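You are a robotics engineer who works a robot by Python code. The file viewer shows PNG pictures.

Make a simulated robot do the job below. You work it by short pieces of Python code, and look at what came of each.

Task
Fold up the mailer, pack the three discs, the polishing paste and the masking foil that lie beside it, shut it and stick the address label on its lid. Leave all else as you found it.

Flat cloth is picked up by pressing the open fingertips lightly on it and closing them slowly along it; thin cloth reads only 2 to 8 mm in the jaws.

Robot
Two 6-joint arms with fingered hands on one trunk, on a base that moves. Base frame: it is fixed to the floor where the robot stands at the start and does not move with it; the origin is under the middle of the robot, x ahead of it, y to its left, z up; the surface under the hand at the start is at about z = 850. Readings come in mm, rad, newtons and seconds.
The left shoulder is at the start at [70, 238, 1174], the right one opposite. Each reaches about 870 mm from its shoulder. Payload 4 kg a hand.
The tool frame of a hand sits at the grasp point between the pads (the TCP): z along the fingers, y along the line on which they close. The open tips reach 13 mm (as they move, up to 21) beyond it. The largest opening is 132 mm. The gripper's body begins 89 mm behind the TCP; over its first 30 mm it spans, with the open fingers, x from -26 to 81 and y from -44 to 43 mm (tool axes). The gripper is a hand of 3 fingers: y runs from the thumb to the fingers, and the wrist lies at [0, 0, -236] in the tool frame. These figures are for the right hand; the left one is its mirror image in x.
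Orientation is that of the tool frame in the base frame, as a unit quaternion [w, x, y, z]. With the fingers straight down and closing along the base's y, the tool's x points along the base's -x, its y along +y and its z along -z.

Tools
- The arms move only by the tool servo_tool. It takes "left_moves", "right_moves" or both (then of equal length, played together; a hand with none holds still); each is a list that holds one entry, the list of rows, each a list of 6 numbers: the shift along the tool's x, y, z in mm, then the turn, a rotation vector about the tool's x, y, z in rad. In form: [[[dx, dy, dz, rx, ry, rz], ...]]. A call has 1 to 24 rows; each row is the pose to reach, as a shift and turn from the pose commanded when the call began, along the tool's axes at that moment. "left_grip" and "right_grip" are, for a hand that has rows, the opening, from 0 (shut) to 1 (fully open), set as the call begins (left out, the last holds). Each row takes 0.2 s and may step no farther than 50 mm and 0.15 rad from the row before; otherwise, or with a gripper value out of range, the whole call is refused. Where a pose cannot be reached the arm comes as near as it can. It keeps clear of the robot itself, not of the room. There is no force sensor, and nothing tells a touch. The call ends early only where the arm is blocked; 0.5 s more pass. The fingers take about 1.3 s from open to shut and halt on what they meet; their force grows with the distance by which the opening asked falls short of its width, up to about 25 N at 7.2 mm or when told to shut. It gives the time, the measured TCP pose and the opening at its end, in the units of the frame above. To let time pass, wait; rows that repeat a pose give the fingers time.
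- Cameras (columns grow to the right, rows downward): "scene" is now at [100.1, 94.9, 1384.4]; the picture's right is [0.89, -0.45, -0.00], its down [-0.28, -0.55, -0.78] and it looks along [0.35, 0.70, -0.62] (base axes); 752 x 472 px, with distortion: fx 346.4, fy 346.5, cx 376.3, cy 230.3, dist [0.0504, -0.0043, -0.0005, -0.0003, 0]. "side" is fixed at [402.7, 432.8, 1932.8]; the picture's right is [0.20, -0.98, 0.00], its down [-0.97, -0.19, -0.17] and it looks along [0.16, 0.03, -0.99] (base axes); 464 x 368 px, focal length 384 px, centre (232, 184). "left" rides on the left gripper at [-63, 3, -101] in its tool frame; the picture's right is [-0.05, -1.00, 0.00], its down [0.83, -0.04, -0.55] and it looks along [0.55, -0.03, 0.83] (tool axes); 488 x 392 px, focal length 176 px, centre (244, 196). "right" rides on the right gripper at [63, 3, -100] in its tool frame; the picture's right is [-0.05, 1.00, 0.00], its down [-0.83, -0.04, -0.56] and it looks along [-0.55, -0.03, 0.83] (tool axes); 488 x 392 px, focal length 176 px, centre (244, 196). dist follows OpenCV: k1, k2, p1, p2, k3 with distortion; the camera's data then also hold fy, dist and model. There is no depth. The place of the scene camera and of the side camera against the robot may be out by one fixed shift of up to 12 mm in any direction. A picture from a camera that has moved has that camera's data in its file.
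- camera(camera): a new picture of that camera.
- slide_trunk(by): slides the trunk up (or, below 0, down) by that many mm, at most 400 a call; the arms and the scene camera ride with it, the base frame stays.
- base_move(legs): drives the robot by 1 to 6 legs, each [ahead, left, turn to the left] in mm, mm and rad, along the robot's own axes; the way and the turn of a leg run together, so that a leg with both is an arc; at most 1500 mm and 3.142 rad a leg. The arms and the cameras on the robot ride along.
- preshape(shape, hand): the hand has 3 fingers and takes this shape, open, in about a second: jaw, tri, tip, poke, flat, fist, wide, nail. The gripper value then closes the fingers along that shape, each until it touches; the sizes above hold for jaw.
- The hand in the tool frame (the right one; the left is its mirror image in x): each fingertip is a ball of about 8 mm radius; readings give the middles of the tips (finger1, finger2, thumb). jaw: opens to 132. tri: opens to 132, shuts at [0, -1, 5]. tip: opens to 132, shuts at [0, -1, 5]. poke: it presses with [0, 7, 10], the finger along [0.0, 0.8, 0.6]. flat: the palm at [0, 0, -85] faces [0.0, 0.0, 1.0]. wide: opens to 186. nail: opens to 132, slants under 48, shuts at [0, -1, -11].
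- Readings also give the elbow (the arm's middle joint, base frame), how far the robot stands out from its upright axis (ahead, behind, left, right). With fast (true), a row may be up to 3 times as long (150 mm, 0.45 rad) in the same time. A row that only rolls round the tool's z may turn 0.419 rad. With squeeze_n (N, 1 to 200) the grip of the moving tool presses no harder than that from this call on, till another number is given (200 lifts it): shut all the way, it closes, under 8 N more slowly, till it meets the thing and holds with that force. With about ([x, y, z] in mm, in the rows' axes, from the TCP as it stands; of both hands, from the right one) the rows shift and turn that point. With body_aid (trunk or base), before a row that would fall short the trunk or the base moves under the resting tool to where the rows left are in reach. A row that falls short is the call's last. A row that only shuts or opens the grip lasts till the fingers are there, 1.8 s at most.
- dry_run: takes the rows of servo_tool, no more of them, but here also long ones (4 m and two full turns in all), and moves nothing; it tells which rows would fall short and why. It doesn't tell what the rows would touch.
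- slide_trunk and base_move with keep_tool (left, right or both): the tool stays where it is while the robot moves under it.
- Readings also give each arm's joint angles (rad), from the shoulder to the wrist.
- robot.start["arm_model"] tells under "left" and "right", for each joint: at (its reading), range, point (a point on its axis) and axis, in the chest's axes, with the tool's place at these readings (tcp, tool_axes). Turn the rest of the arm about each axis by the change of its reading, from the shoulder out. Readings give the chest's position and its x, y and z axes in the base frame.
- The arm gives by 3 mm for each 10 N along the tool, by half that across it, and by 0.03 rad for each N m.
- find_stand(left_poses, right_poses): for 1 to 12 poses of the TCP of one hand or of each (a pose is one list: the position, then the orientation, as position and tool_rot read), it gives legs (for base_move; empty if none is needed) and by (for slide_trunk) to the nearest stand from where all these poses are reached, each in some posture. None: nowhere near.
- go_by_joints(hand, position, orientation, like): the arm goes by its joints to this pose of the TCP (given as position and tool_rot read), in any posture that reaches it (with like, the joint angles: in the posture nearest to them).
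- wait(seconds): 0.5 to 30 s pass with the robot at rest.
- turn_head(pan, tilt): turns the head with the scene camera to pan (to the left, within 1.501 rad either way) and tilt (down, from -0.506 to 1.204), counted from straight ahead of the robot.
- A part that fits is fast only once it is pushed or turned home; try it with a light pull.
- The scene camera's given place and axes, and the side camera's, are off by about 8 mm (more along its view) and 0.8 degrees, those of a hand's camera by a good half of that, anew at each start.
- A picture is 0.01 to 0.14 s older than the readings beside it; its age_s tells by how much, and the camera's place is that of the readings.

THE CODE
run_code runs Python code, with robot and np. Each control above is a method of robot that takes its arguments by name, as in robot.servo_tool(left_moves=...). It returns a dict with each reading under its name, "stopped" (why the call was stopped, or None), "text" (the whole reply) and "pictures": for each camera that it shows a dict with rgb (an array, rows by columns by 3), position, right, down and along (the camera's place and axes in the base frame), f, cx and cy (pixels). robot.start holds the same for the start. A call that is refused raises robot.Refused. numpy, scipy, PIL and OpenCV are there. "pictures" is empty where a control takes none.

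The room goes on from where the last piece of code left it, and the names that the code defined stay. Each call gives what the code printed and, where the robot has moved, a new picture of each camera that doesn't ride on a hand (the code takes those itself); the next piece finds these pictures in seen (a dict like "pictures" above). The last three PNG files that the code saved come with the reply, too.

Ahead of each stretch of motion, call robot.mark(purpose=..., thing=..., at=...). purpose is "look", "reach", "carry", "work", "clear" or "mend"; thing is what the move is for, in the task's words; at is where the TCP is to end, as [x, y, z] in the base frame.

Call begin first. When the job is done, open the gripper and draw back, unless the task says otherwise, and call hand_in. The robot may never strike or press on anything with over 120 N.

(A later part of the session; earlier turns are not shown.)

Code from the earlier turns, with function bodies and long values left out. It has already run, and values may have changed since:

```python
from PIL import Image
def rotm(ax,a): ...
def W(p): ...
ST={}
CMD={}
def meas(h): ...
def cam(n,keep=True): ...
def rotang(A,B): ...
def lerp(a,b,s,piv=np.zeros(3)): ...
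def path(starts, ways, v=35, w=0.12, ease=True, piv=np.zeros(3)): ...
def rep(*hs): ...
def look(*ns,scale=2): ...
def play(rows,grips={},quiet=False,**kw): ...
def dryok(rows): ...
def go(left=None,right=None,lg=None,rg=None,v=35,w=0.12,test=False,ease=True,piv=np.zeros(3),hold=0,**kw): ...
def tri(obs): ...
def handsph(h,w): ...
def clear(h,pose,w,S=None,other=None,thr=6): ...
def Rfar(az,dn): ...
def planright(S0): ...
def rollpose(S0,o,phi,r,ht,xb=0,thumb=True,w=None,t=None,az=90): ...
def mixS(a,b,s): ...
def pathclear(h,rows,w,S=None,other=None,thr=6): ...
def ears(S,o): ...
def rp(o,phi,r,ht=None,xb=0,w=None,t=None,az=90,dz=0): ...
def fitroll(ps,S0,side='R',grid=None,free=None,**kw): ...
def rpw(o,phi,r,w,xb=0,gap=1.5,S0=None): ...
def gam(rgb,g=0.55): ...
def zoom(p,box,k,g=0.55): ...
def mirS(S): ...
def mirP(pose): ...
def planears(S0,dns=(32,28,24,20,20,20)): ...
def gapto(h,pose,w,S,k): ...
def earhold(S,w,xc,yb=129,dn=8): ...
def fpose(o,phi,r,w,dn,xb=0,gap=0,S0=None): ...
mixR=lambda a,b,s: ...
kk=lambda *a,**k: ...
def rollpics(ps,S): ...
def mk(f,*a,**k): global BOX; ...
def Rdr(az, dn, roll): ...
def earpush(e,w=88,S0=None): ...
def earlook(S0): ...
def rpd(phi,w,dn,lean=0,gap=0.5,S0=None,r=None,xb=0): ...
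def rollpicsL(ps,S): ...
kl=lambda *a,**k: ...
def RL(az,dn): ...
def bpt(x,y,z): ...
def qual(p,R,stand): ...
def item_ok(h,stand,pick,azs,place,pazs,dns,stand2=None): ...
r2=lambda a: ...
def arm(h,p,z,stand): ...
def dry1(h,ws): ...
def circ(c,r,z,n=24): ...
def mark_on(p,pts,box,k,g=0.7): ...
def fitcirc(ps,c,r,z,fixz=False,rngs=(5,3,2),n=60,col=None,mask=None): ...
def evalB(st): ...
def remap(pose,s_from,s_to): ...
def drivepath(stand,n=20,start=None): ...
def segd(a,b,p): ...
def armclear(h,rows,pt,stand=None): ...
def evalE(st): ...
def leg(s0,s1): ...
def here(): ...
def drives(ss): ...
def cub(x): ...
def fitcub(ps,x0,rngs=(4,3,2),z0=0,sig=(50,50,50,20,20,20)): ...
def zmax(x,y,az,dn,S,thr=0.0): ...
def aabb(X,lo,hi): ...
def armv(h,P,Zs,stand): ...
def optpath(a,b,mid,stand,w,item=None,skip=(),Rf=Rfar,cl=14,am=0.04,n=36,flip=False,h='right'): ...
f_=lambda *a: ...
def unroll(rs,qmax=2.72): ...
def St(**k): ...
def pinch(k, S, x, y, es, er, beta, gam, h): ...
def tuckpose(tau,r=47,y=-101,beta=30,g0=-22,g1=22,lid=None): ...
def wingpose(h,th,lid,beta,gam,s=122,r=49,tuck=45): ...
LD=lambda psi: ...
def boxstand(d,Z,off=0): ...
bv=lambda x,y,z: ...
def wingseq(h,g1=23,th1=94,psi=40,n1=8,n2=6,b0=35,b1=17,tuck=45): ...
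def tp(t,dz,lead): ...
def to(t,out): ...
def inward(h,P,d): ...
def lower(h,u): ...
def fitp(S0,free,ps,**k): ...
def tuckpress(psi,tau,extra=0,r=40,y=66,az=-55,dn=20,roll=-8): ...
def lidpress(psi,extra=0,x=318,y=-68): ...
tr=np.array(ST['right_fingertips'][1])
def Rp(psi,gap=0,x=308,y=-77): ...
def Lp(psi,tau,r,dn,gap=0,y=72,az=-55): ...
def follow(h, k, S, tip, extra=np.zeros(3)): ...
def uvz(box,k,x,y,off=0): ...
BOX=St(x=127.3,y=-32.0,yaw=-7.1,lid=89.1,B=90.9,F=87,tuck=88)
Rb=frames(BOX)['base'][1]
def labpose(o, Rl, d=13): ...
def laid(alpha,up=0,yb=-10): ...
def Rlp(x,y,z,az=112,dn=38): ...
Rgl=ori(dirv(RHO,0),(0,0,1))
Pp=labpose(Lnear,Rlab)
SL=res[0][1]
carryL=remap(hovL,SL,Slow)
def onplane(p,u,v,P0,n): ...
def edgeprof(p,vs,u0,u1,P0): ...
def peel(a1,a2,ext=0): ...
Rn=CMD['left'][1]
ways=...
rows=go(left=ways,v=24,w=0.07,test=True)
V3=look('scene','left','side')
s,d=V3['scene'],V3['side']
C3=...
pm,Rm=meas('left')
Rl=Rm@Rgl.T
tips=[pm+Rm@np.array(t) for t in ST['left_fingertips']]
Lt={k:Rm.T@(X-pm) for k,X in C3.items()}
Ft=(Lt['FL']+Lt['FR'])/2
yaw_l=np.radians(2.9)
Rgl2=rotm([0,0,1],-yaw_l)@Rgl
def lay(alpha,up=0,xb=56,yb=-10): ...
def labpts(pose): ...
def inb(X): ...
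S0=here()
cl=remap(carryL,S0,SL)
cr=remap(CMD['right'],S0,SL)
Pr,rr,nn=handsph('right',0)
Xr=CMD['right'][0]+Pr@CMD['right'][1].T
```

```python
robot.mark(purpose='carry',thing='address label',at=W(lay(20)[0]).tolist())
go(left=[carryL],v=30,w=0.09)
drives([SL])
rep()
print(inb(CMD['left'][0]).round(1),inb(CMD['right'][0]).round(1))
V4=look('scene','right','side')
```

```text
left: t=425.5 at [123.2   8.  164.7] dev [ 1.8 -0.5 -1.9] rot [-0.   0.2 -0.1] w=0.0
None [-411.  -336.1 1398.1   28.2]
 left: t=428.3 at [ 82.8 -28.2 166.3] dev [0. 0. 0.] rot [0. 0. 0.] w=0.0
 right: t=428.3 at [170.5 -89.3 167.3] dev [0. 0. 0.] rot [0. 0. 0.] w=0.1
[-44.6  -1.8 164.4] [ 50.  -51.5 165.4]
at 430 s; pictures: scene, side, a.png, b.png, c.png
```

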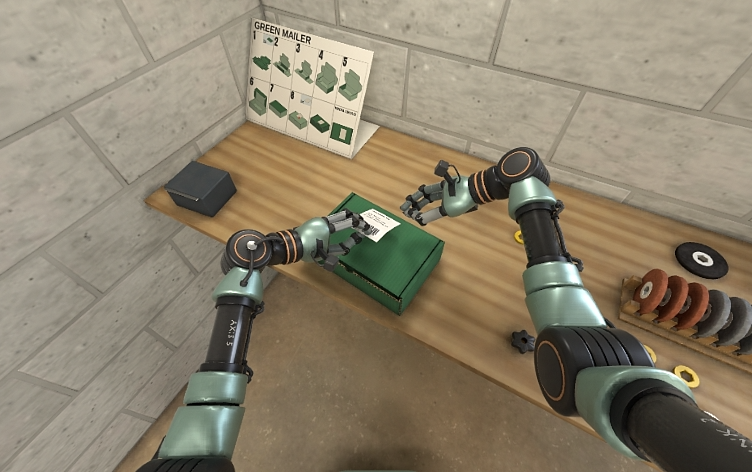

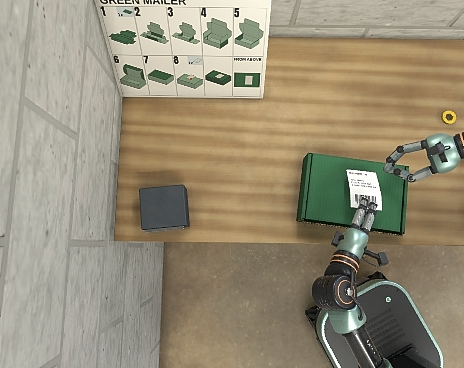

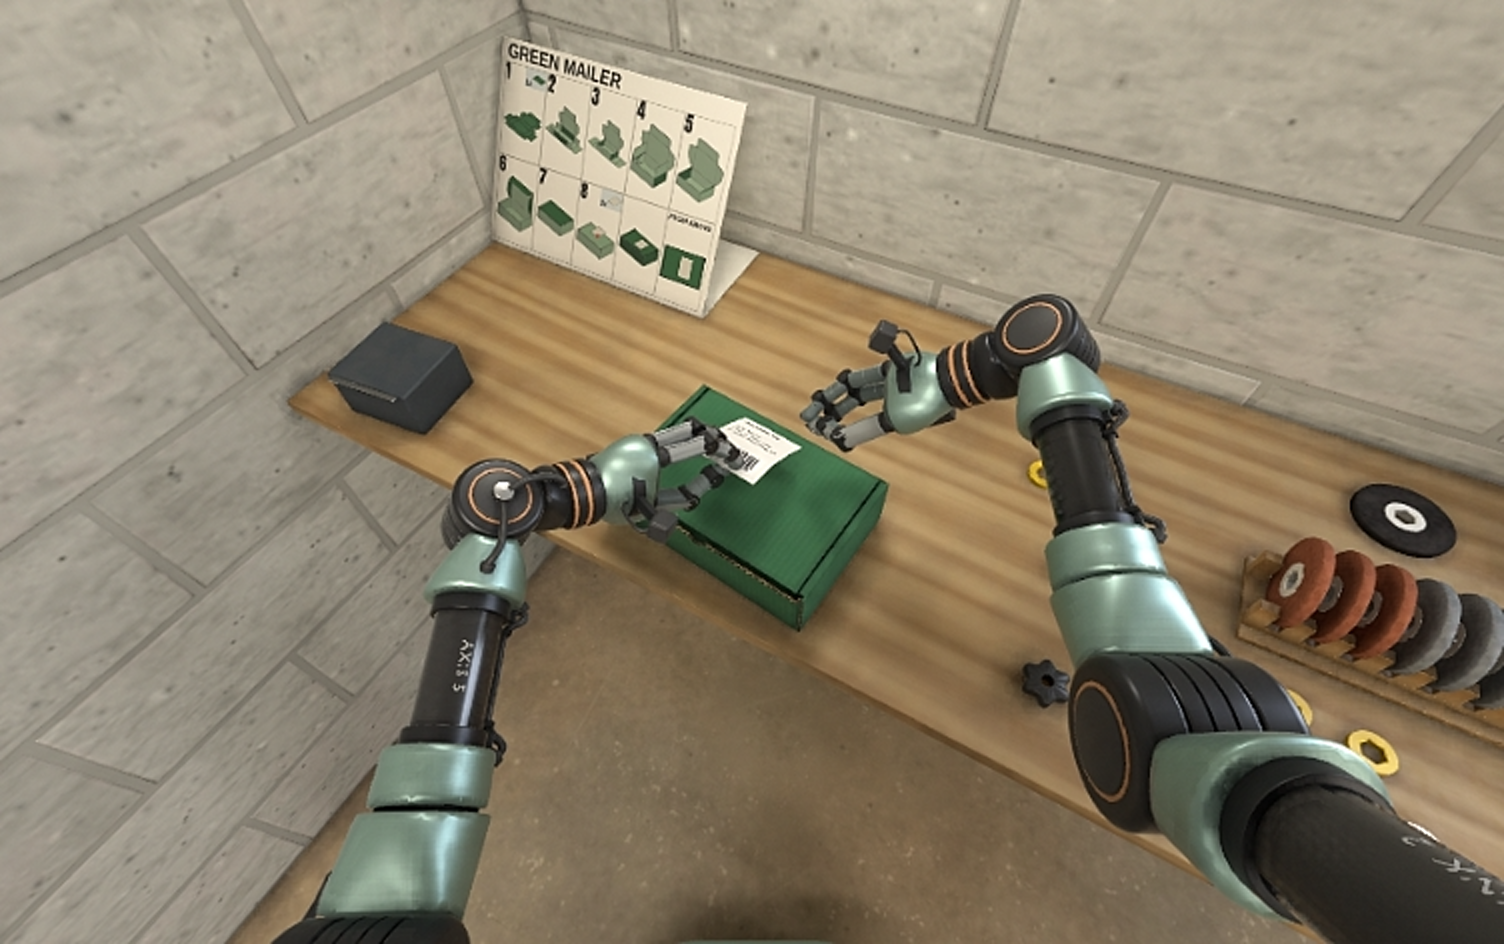

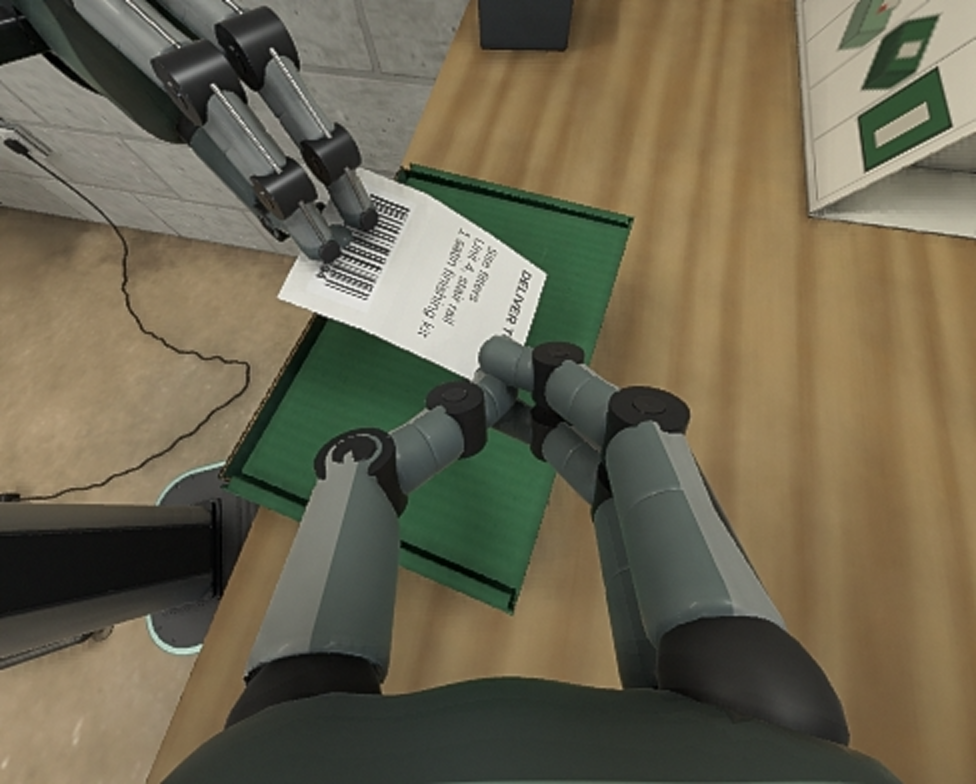

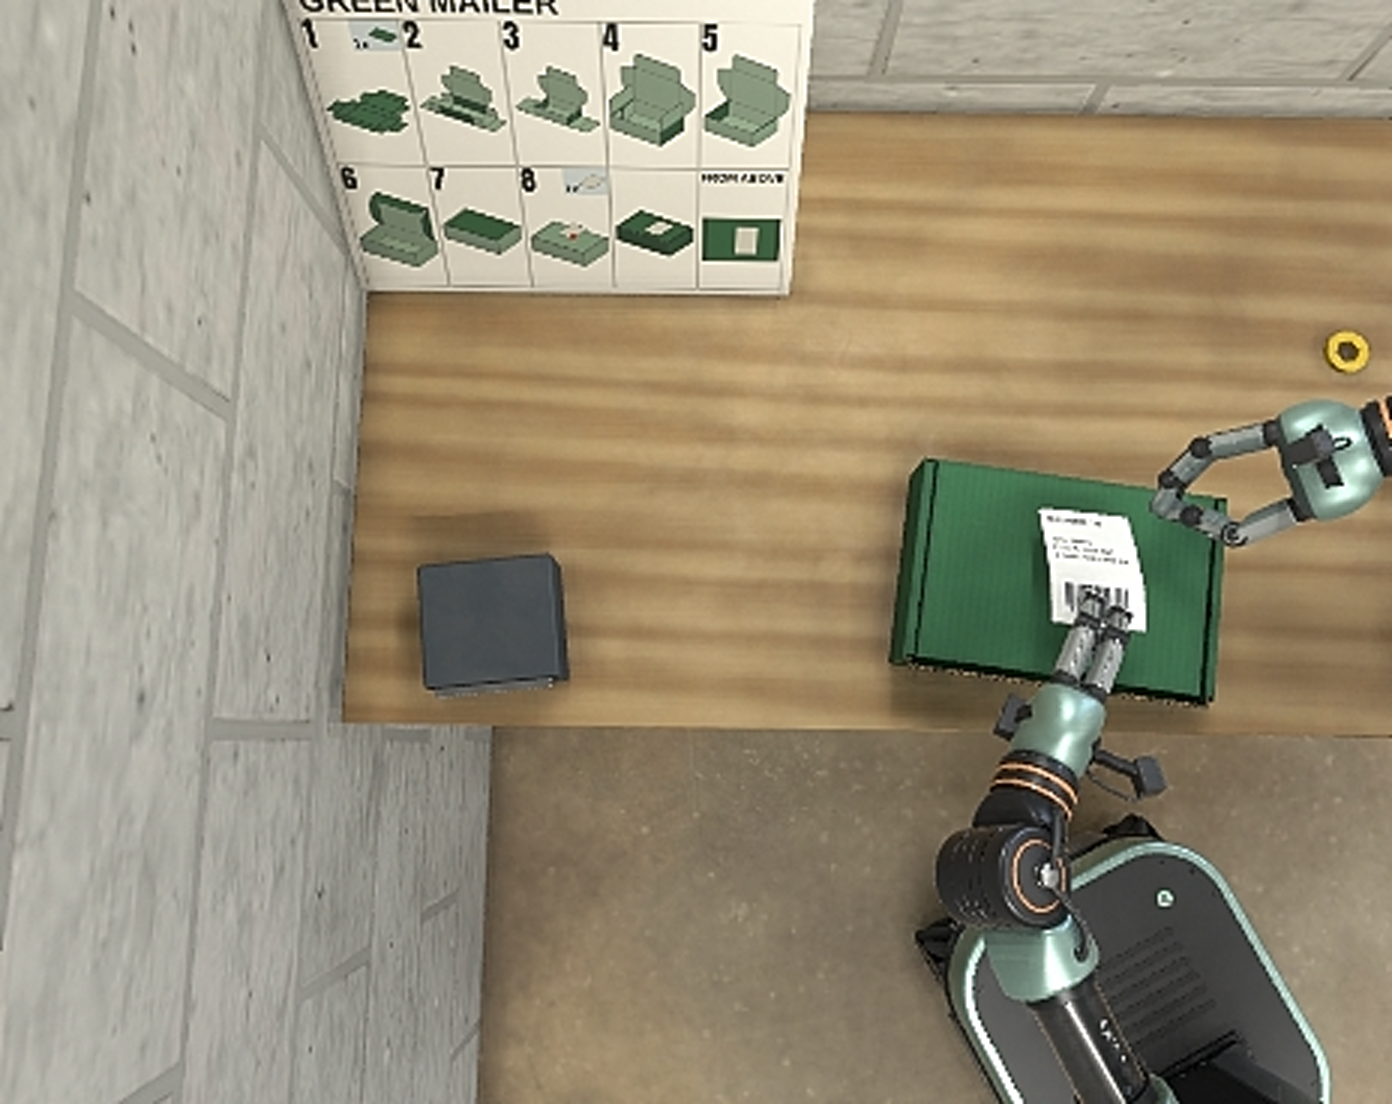

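```python
pm,Rm=meas('left'); pts=[pm+Rm@Lt[k] for k in Lt]+[bpt(x,y,79.5) for x in(-87,89) for y in(-123,123)]
Image.fromarray(mark_on(V4['right'],pts,(90,60,340,320),4,0.8)).save('a.png')
Image.fromarray(mark_on(V4['scene'],pts,(310,180,460,325),7,0.8)).save('b.png')
Image.fromarray(mark_on(V4['side'],pts,(290,140,420,245),8,0.8)).save('c.png')
PL=lay(19,-1,xb=58,yb=-8)
print(inb(PL[0]),clear('left',PL,0,thr=30),clear('left',PL,14,thr=30))
for x,z in((44,105),(42,79),(42,74)):
    P=Rlp(x,-12,z,112,33); print(arm('right',P[0],P[1][:,2],None)[:2],clear('right',P,0,other=(PL,0),thr=12))
print(tr,inb(CMD['right'][0]+CMD['right'][1]@tr))
```

```text
[-36.4704986   -7.05288657 120.89046339] [('F', 'th2', 10.2), ('lid', 'th2', 9.8), ('tuck', 'th2', 9.8)] [('F', 'th2', 3.3), ('lid', 'th2', 3.6), ('tuck', 'th2', 3.6)]
(np.float64(0.09602433320845521), array([ 0.65, -0.04,  0.83,  1.3 ])) []
(np.float64(0.09418254763444452), array([ 0.68, -0.04,  0.7 ,  1.25])) [('lid', 'f2tip', 0.3)]
(np.float64(0.0682923499780054), array([ 0.69, -0.04,  0.67,  1.23])) [('lid', 'f2tip', -4.7)]
[-12.5   4.6   5.2] [ 55.58784035 -53.05530129 152.34144876]
at 430 s; pictures: a.png, b.png, c.png
```

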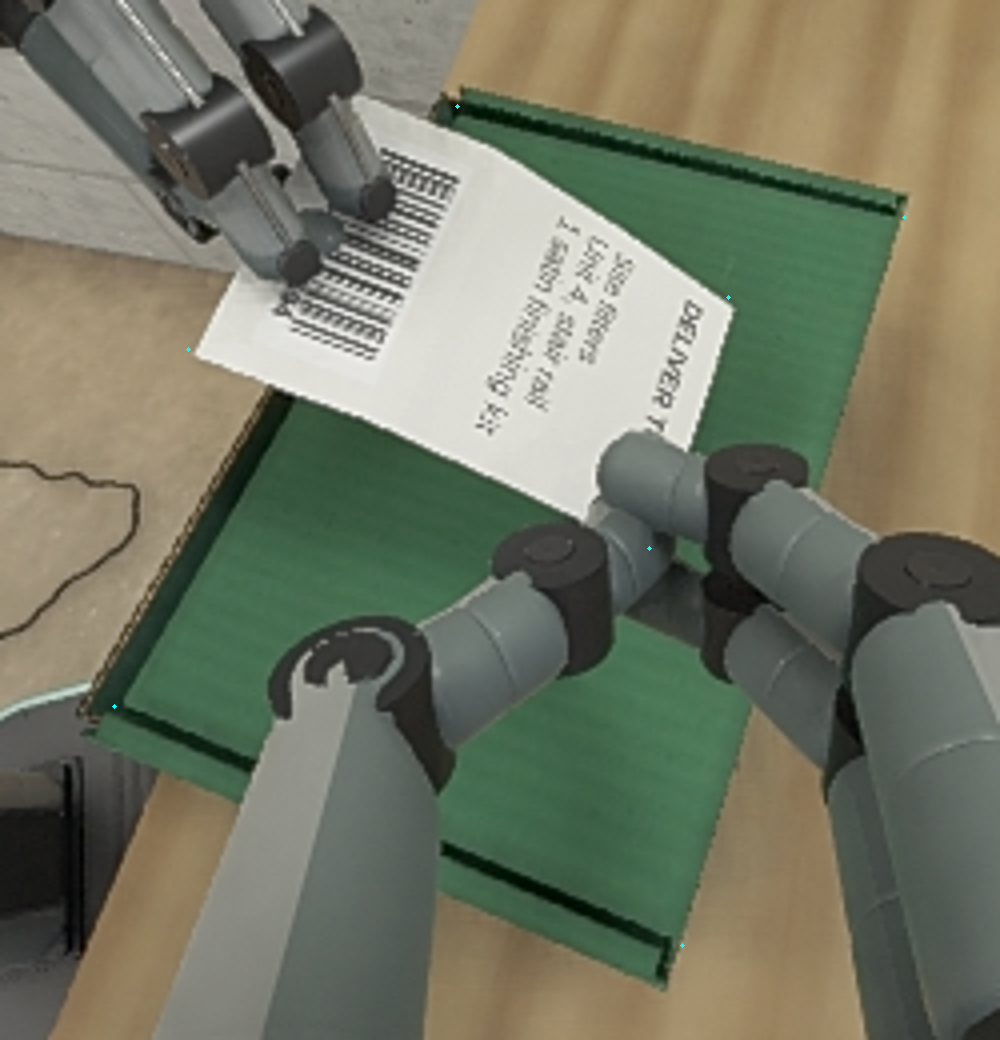

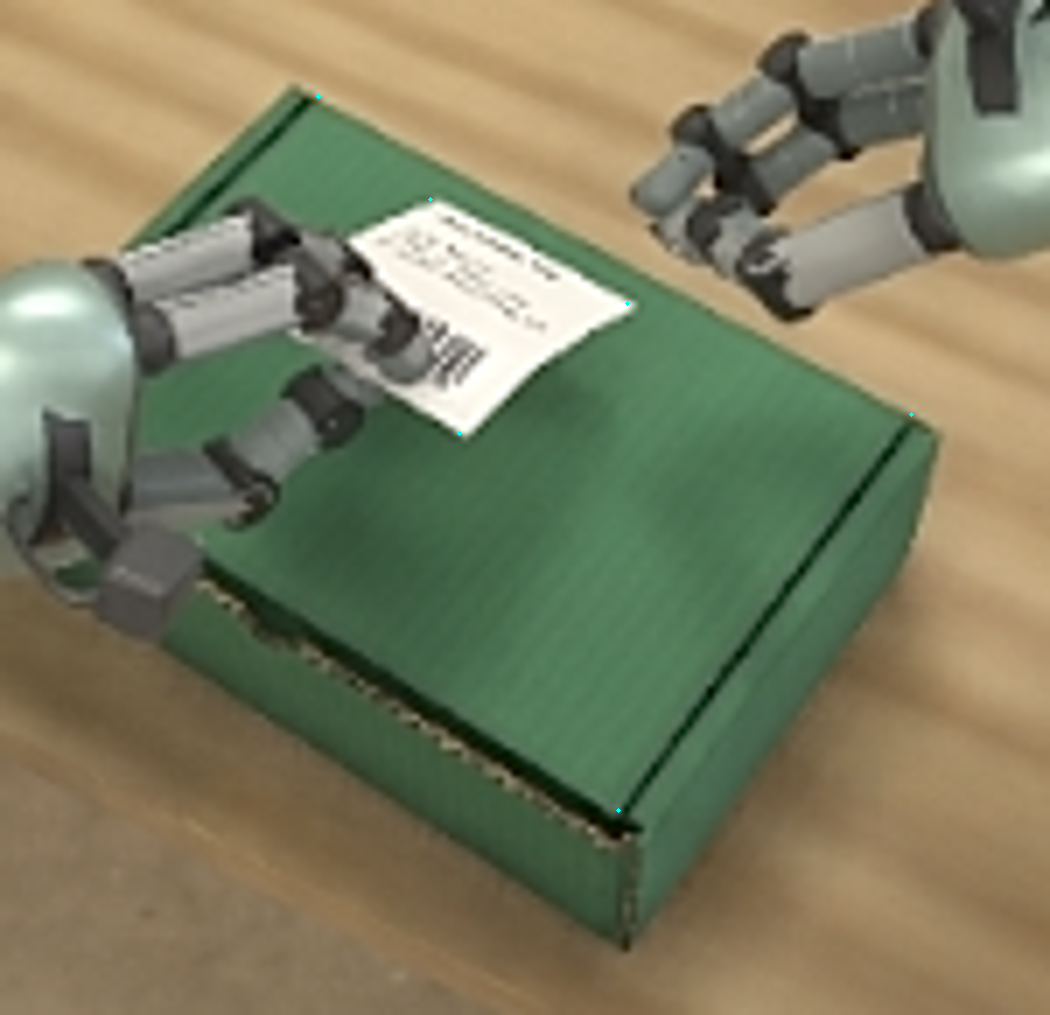

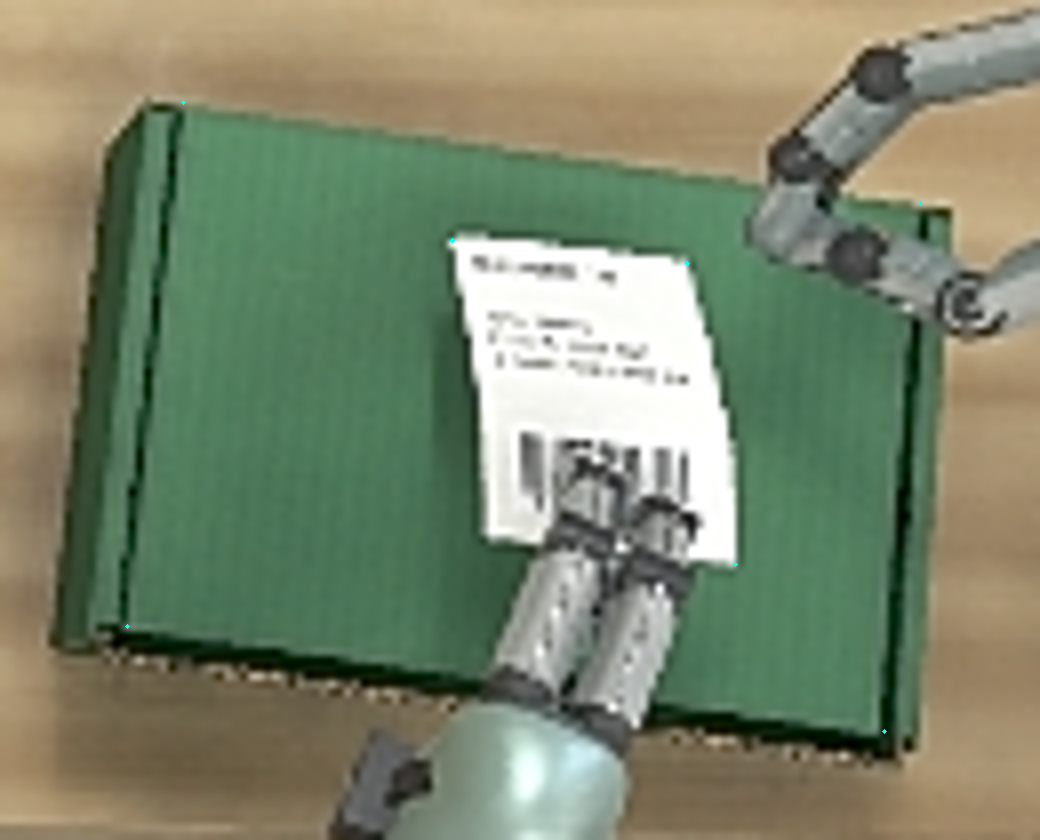

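```python
PL=lay(21.5,0.5,xb=59,yb=-6)
Rh1=Rlp(45,-12,101,112,33)
rows=go(left=[lerp(CMD['left'],PL,0.75),PL],right=[Rlp(48,-26,128,112,35),Rh1],v=14,w=0.08,test=True)
for a,b in zip(rows['left'],rows['right']):
    Xr=b[0]+Pr@b[1].T; L=labpts(a); print((np.linalg.norm(L[:,None]-Xr[None],axis=2)-rr).min().round(0),end=' ')
robot.mark(purpose='carry',thing='address label',at=W(PL[0]).tolist())
play(rows)
print(inb(meas('left')[0]+meas('left')[1]@Ft).round(1), ST['left_fingertips'])
V5=look('scene','right','left')
Image.fromarray(zoom(V5['scene'],(310,180,460,325),7,0.8)).save('a.png')
```

```text
check left: n=6 err=0.2 margin=0.36 jump=0.06 end=[0.2, -0.04, 0.0, 1.36, -2.0, 1.07, 1.91]
 check right: n=6 err=0.2 margin=0.35 jump=0.08 end=[0.66, -0.05, 0.0, 0.81, 0.96, -1.29, 0.06]
31.0 31.0 35.0 28.0 19.0 15.0  left: t=434.0 at [ 93.6 -31.5 128. ] dev [ 0.2  1.4 -0.4] rot [-0.3  0.  -0.1] w=0.0
 right: t=434.0 at [164.8 -47.7 122.9] dev [-0.6  0.6 -1.3] rot [-0.1 -0.1  0.1] w=0.1
[59.  -5.  79.7] [[-12.6, 2.2, 3.6], [12.6, 4.1, 3.4], [0.5, -10.6, 5.6]]
at 436 s; pictures: scene, side, b.png, c.png, a.png
```

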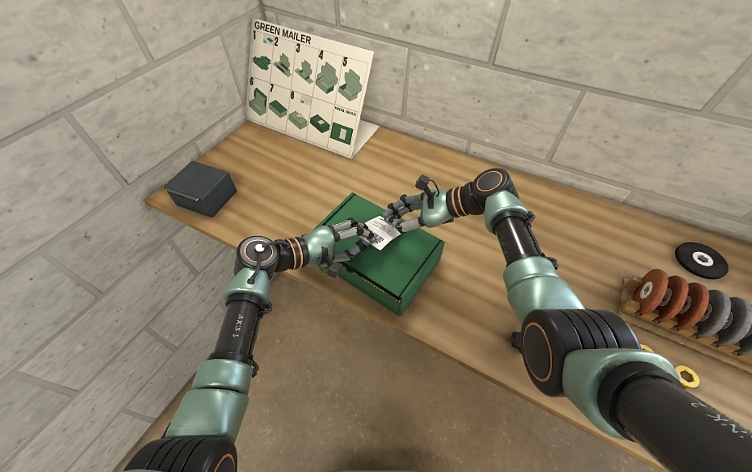

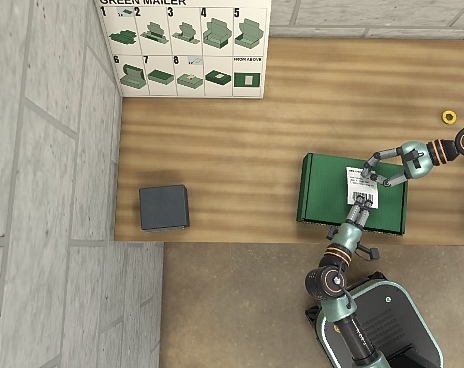

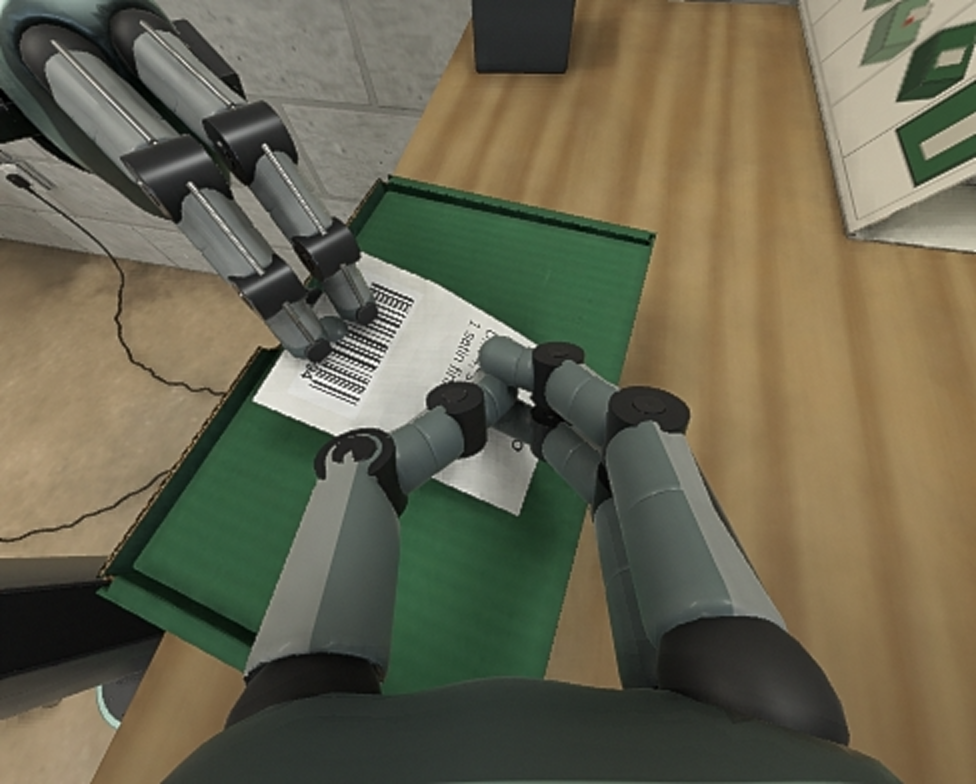

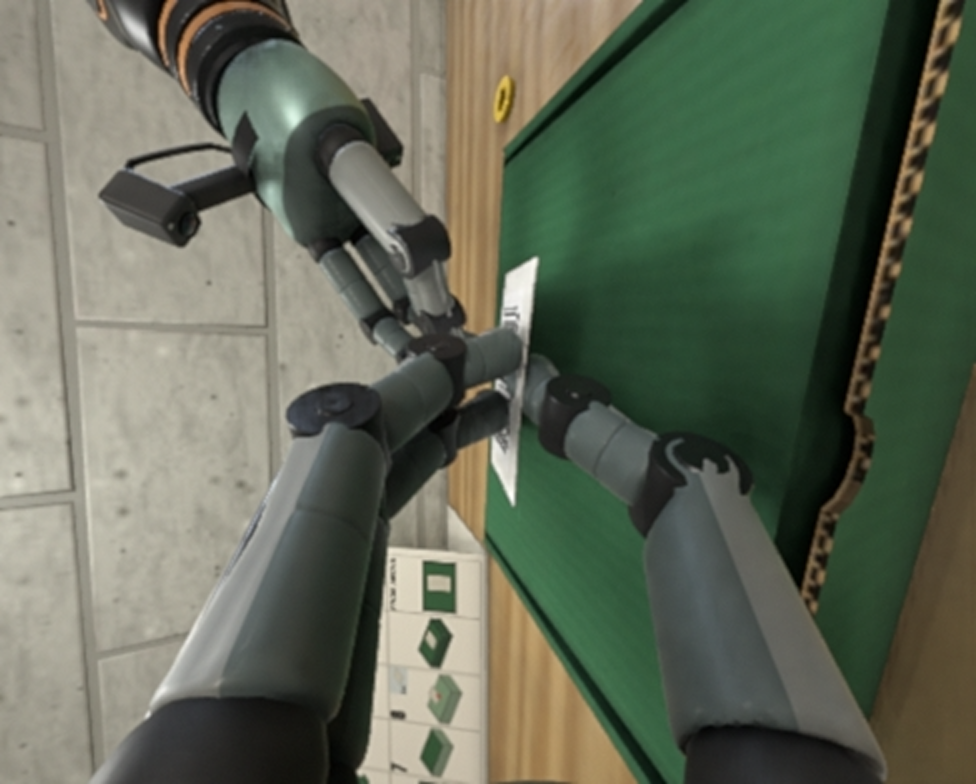

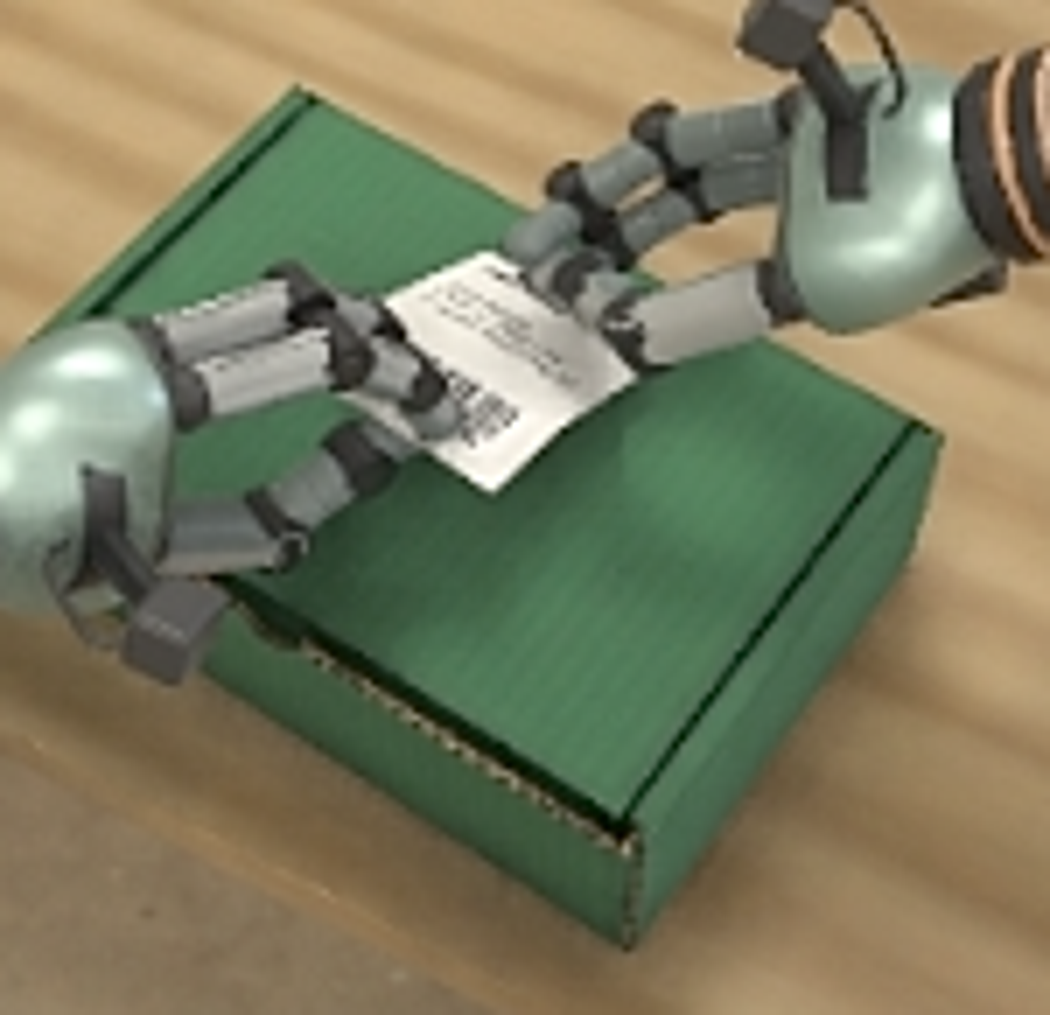

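```python
PL2=(PL[0]+bv(4,0,-5),PL[1]); Rp=Rlp(44,-8,77.5,112,33)
print(clear('left',PL2,12,thr=20))
robot.mark(purpose='work',thing='address label',at=W(Rp[0]).tolist())
go(left=[(PL[0]+bv(0,0,-1),PL[1]),PL2],right=[Rlp(44,-8,88,112,33),Rp],v=7)
p_,R_=meas('right'); print(inb(p_+R_@np.array(ST['right_fingertips'][1])).round(1), ST['left_fingertips'],ST['right_fingertips'])
V6=look('scene','right','left')
Image.fromarray(zoom(V6['scene'],(310,180,460,325),7,0.8)).save('a.png')
```

```text
[('F', 'th2', 8.6), ('lid', 'th2', 7.1), ('tuck', 'th2', 7.3)]
 left: t=436.9 at [ 98.3 -32.7 122.2] dev [ 1.   0.6 -1.2] rot [-0.3 -0.  -0. ] w=0.0
 right: t=436.9 at [164.5 -43.9 101. ] dev [-0.4  0.3  0.3] rot [-0.  -0.1  0.1] w=0.1
[42.1 -9.1 86.4] [[-12.6, 2.2, 3.6], [12.6, 4.1, 3.4], [0.5, -10.6, 5.6]] [[12.4, 2.1, 4.0], [-12.4, 2.7, 4.3], [0.9, -0.5, 2.5]]
at 438 s; pictures: scene, side, b.png, c.png, a.png
```

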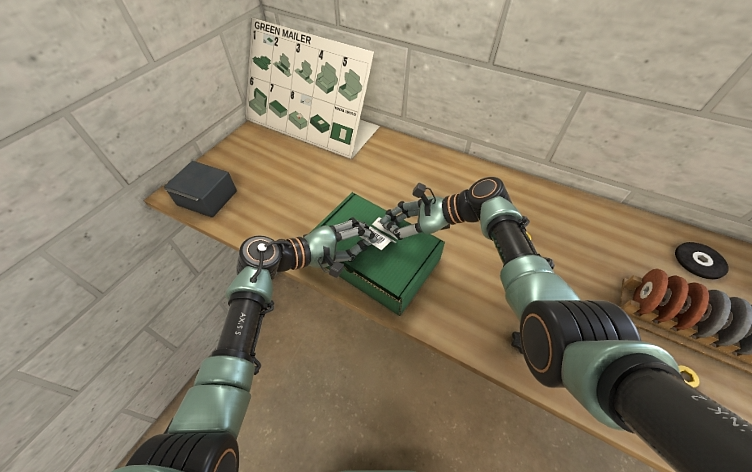

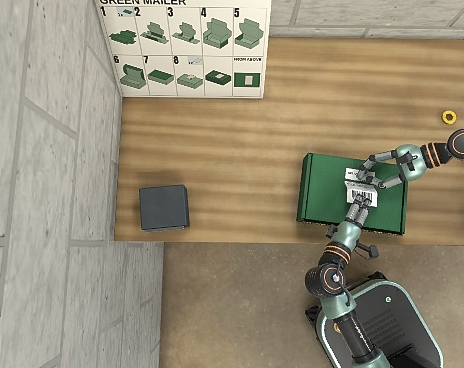

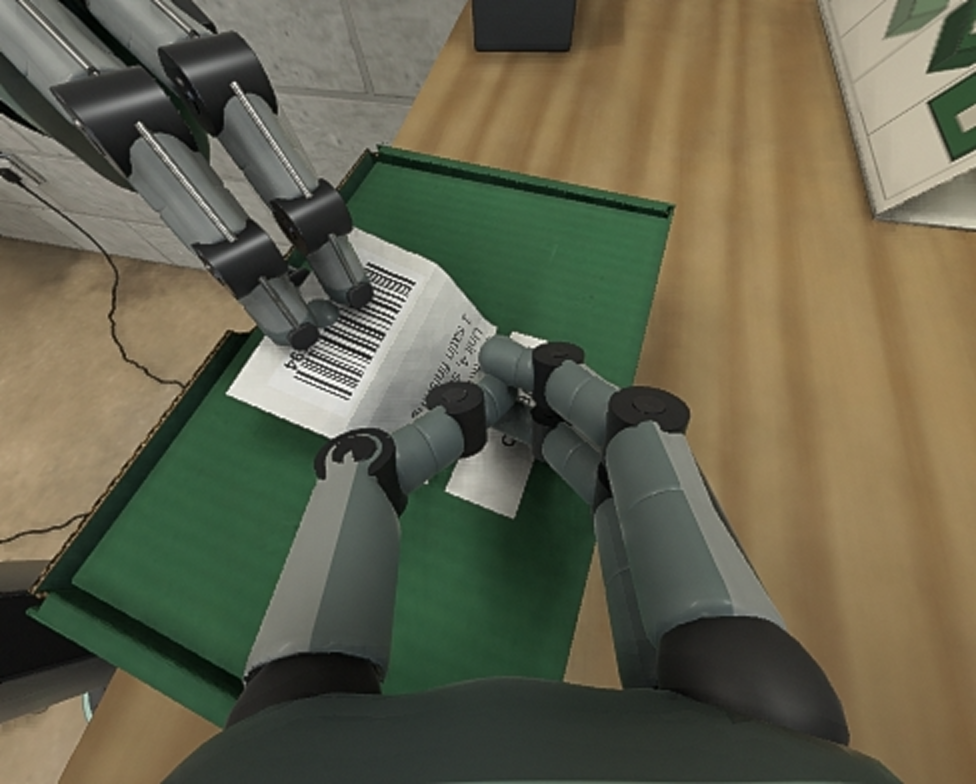

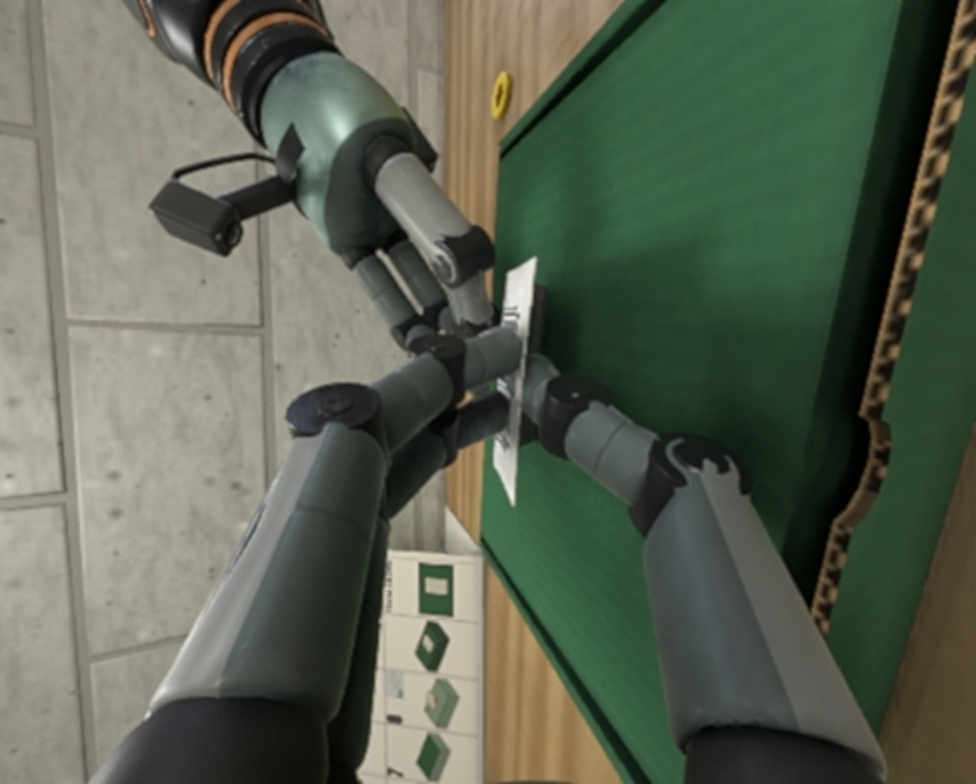

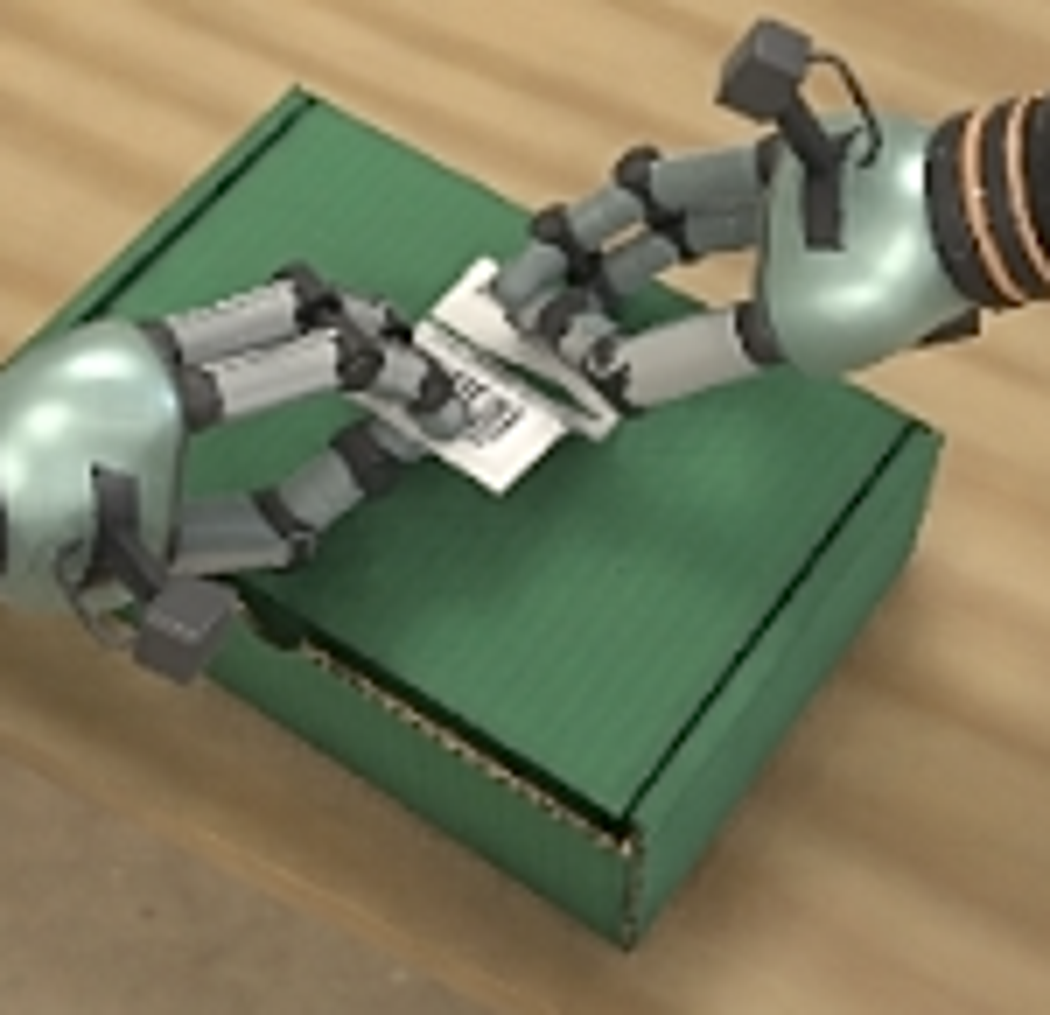

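```python
PL3=(PL2[0]+bv(-3,0,3),PL2[1]); PL4=(PL2[0]+bv(-58,8,10),PL2[1])
rows=path(CMD,{'left':[PL3,PL4]},v=10); pathclear('left',rows['left'],14,thr=8)
robot.mark(purpose='clear',thing='address label',at=W(PL4[0]).tolist())
rows={'left':[PL3,PL3]+path({'left':PL3},{'left':[PL4]},v=13)['left']}
print(dryok(rows))
play(rows,{'left':14})
V7=look('scene','right','left')
Image.fromarray(zoom(V7['scene'],(310,180,460,325),7,0.8)).save('a.png')
```

```text
True
 left: t=440.4 at [ 40.9 -17.5 131.8] dev [ 0.1  0.8 -1.6] rot [-0.3  0.  -0.1] w=14.4
at 442 s; pictures: scene, side, b.png, c.png, a.png
```

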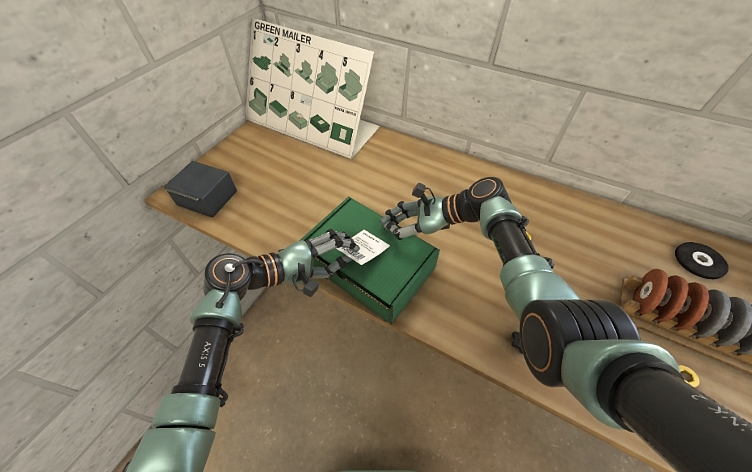

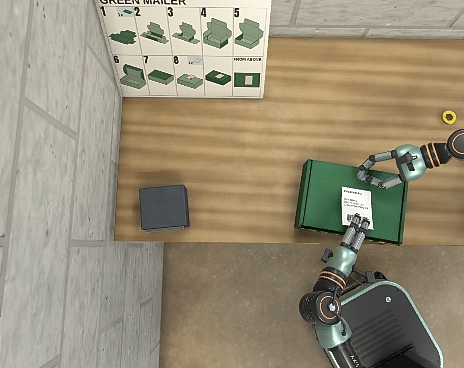

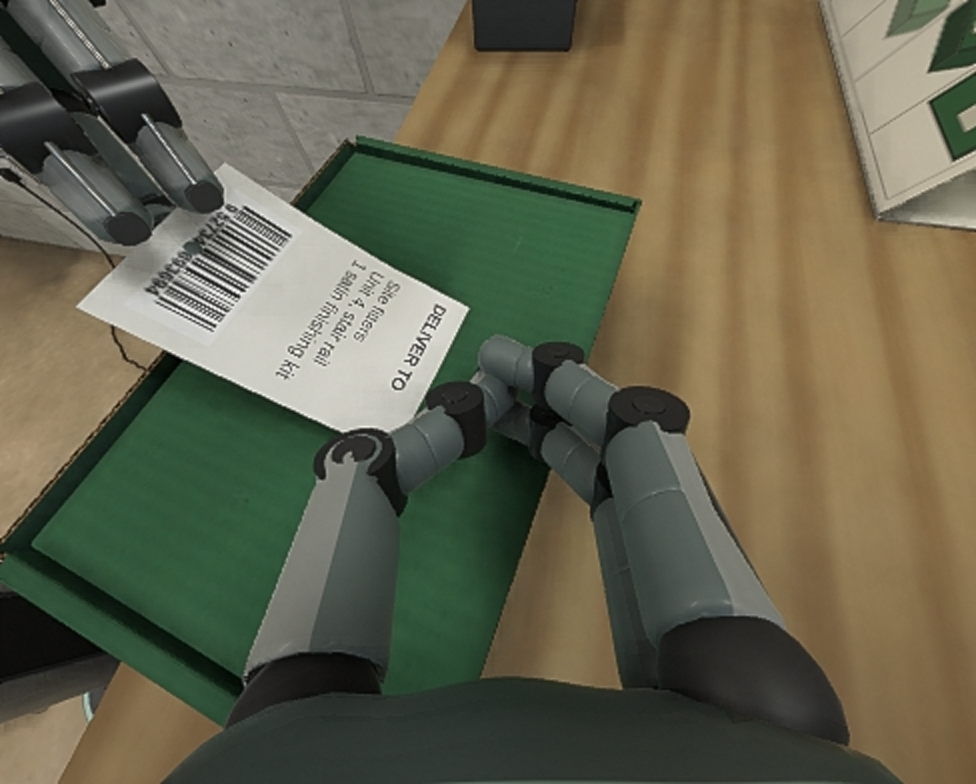

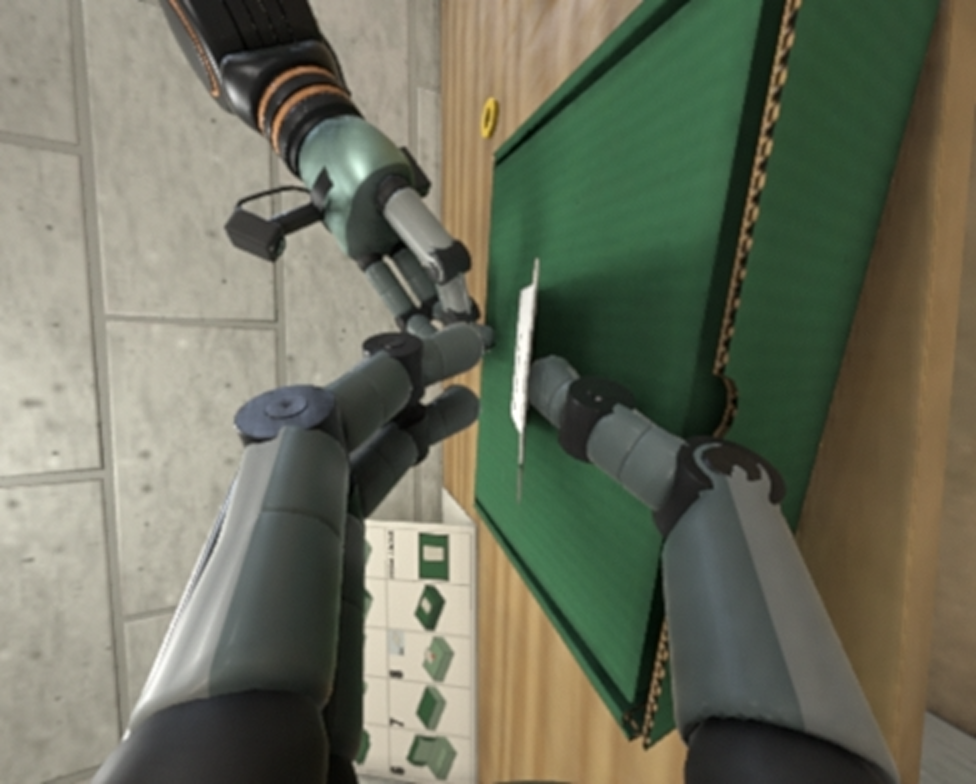

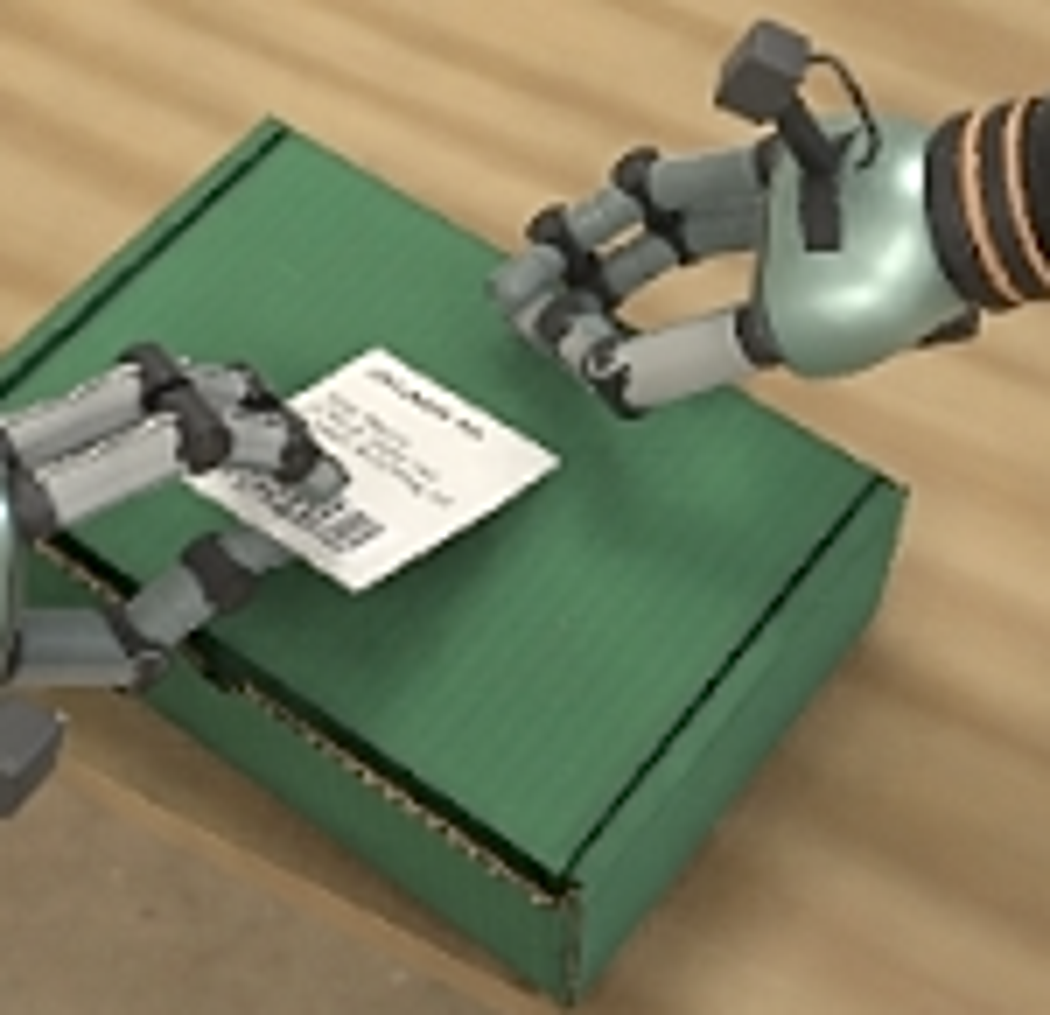

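```python
V7['side']=cam('side')
print(ST['left_fingertips'],ST['right_fingertips'])
print(BOX)
Image.fromarray(zoom(V7['side'],(285,145,420,255),8,0.8)).save('a.png')
Image.fromarray(np.hstack([zoom(V6['left'],(225,115,305,265),7,0.6),zoom(V7['left'],(225,115,305,265),7,0.6)])).save('b.png')
Image.fromarray(zoom(V7['right'],(20,60,280,240),5,0.8)).save('c.png')
```

```text
[[-12.9, 14.9, 4.6], [12.0, 14.8, 5.1], [-0.3, -15.0, 2.1]] [[12.4, 2.1, 4.0], [-12.4, 2.7, 4.3], [0.9, -0.5, 2.5]]
{'x': 127.3, 'y': -32.0, 'z': 1.9, 'yaw': -7.1, 'pitch': 0, 'roll': 0, 'F': 87, 'B': 90.9, 'lid': 89.1, 'tuck': 88, 'eFL': 90, 'eBL': 90, 'wL': 90, 'oL': 90, 'sL': 90, 'iL': 89, 'eFR': 90, 'eBR': 90, 'wR': 90, 'oR': 90, 'sR': 90, 'iR': 89}
at 444 s; pictures: a.png, b.png, c.png
```

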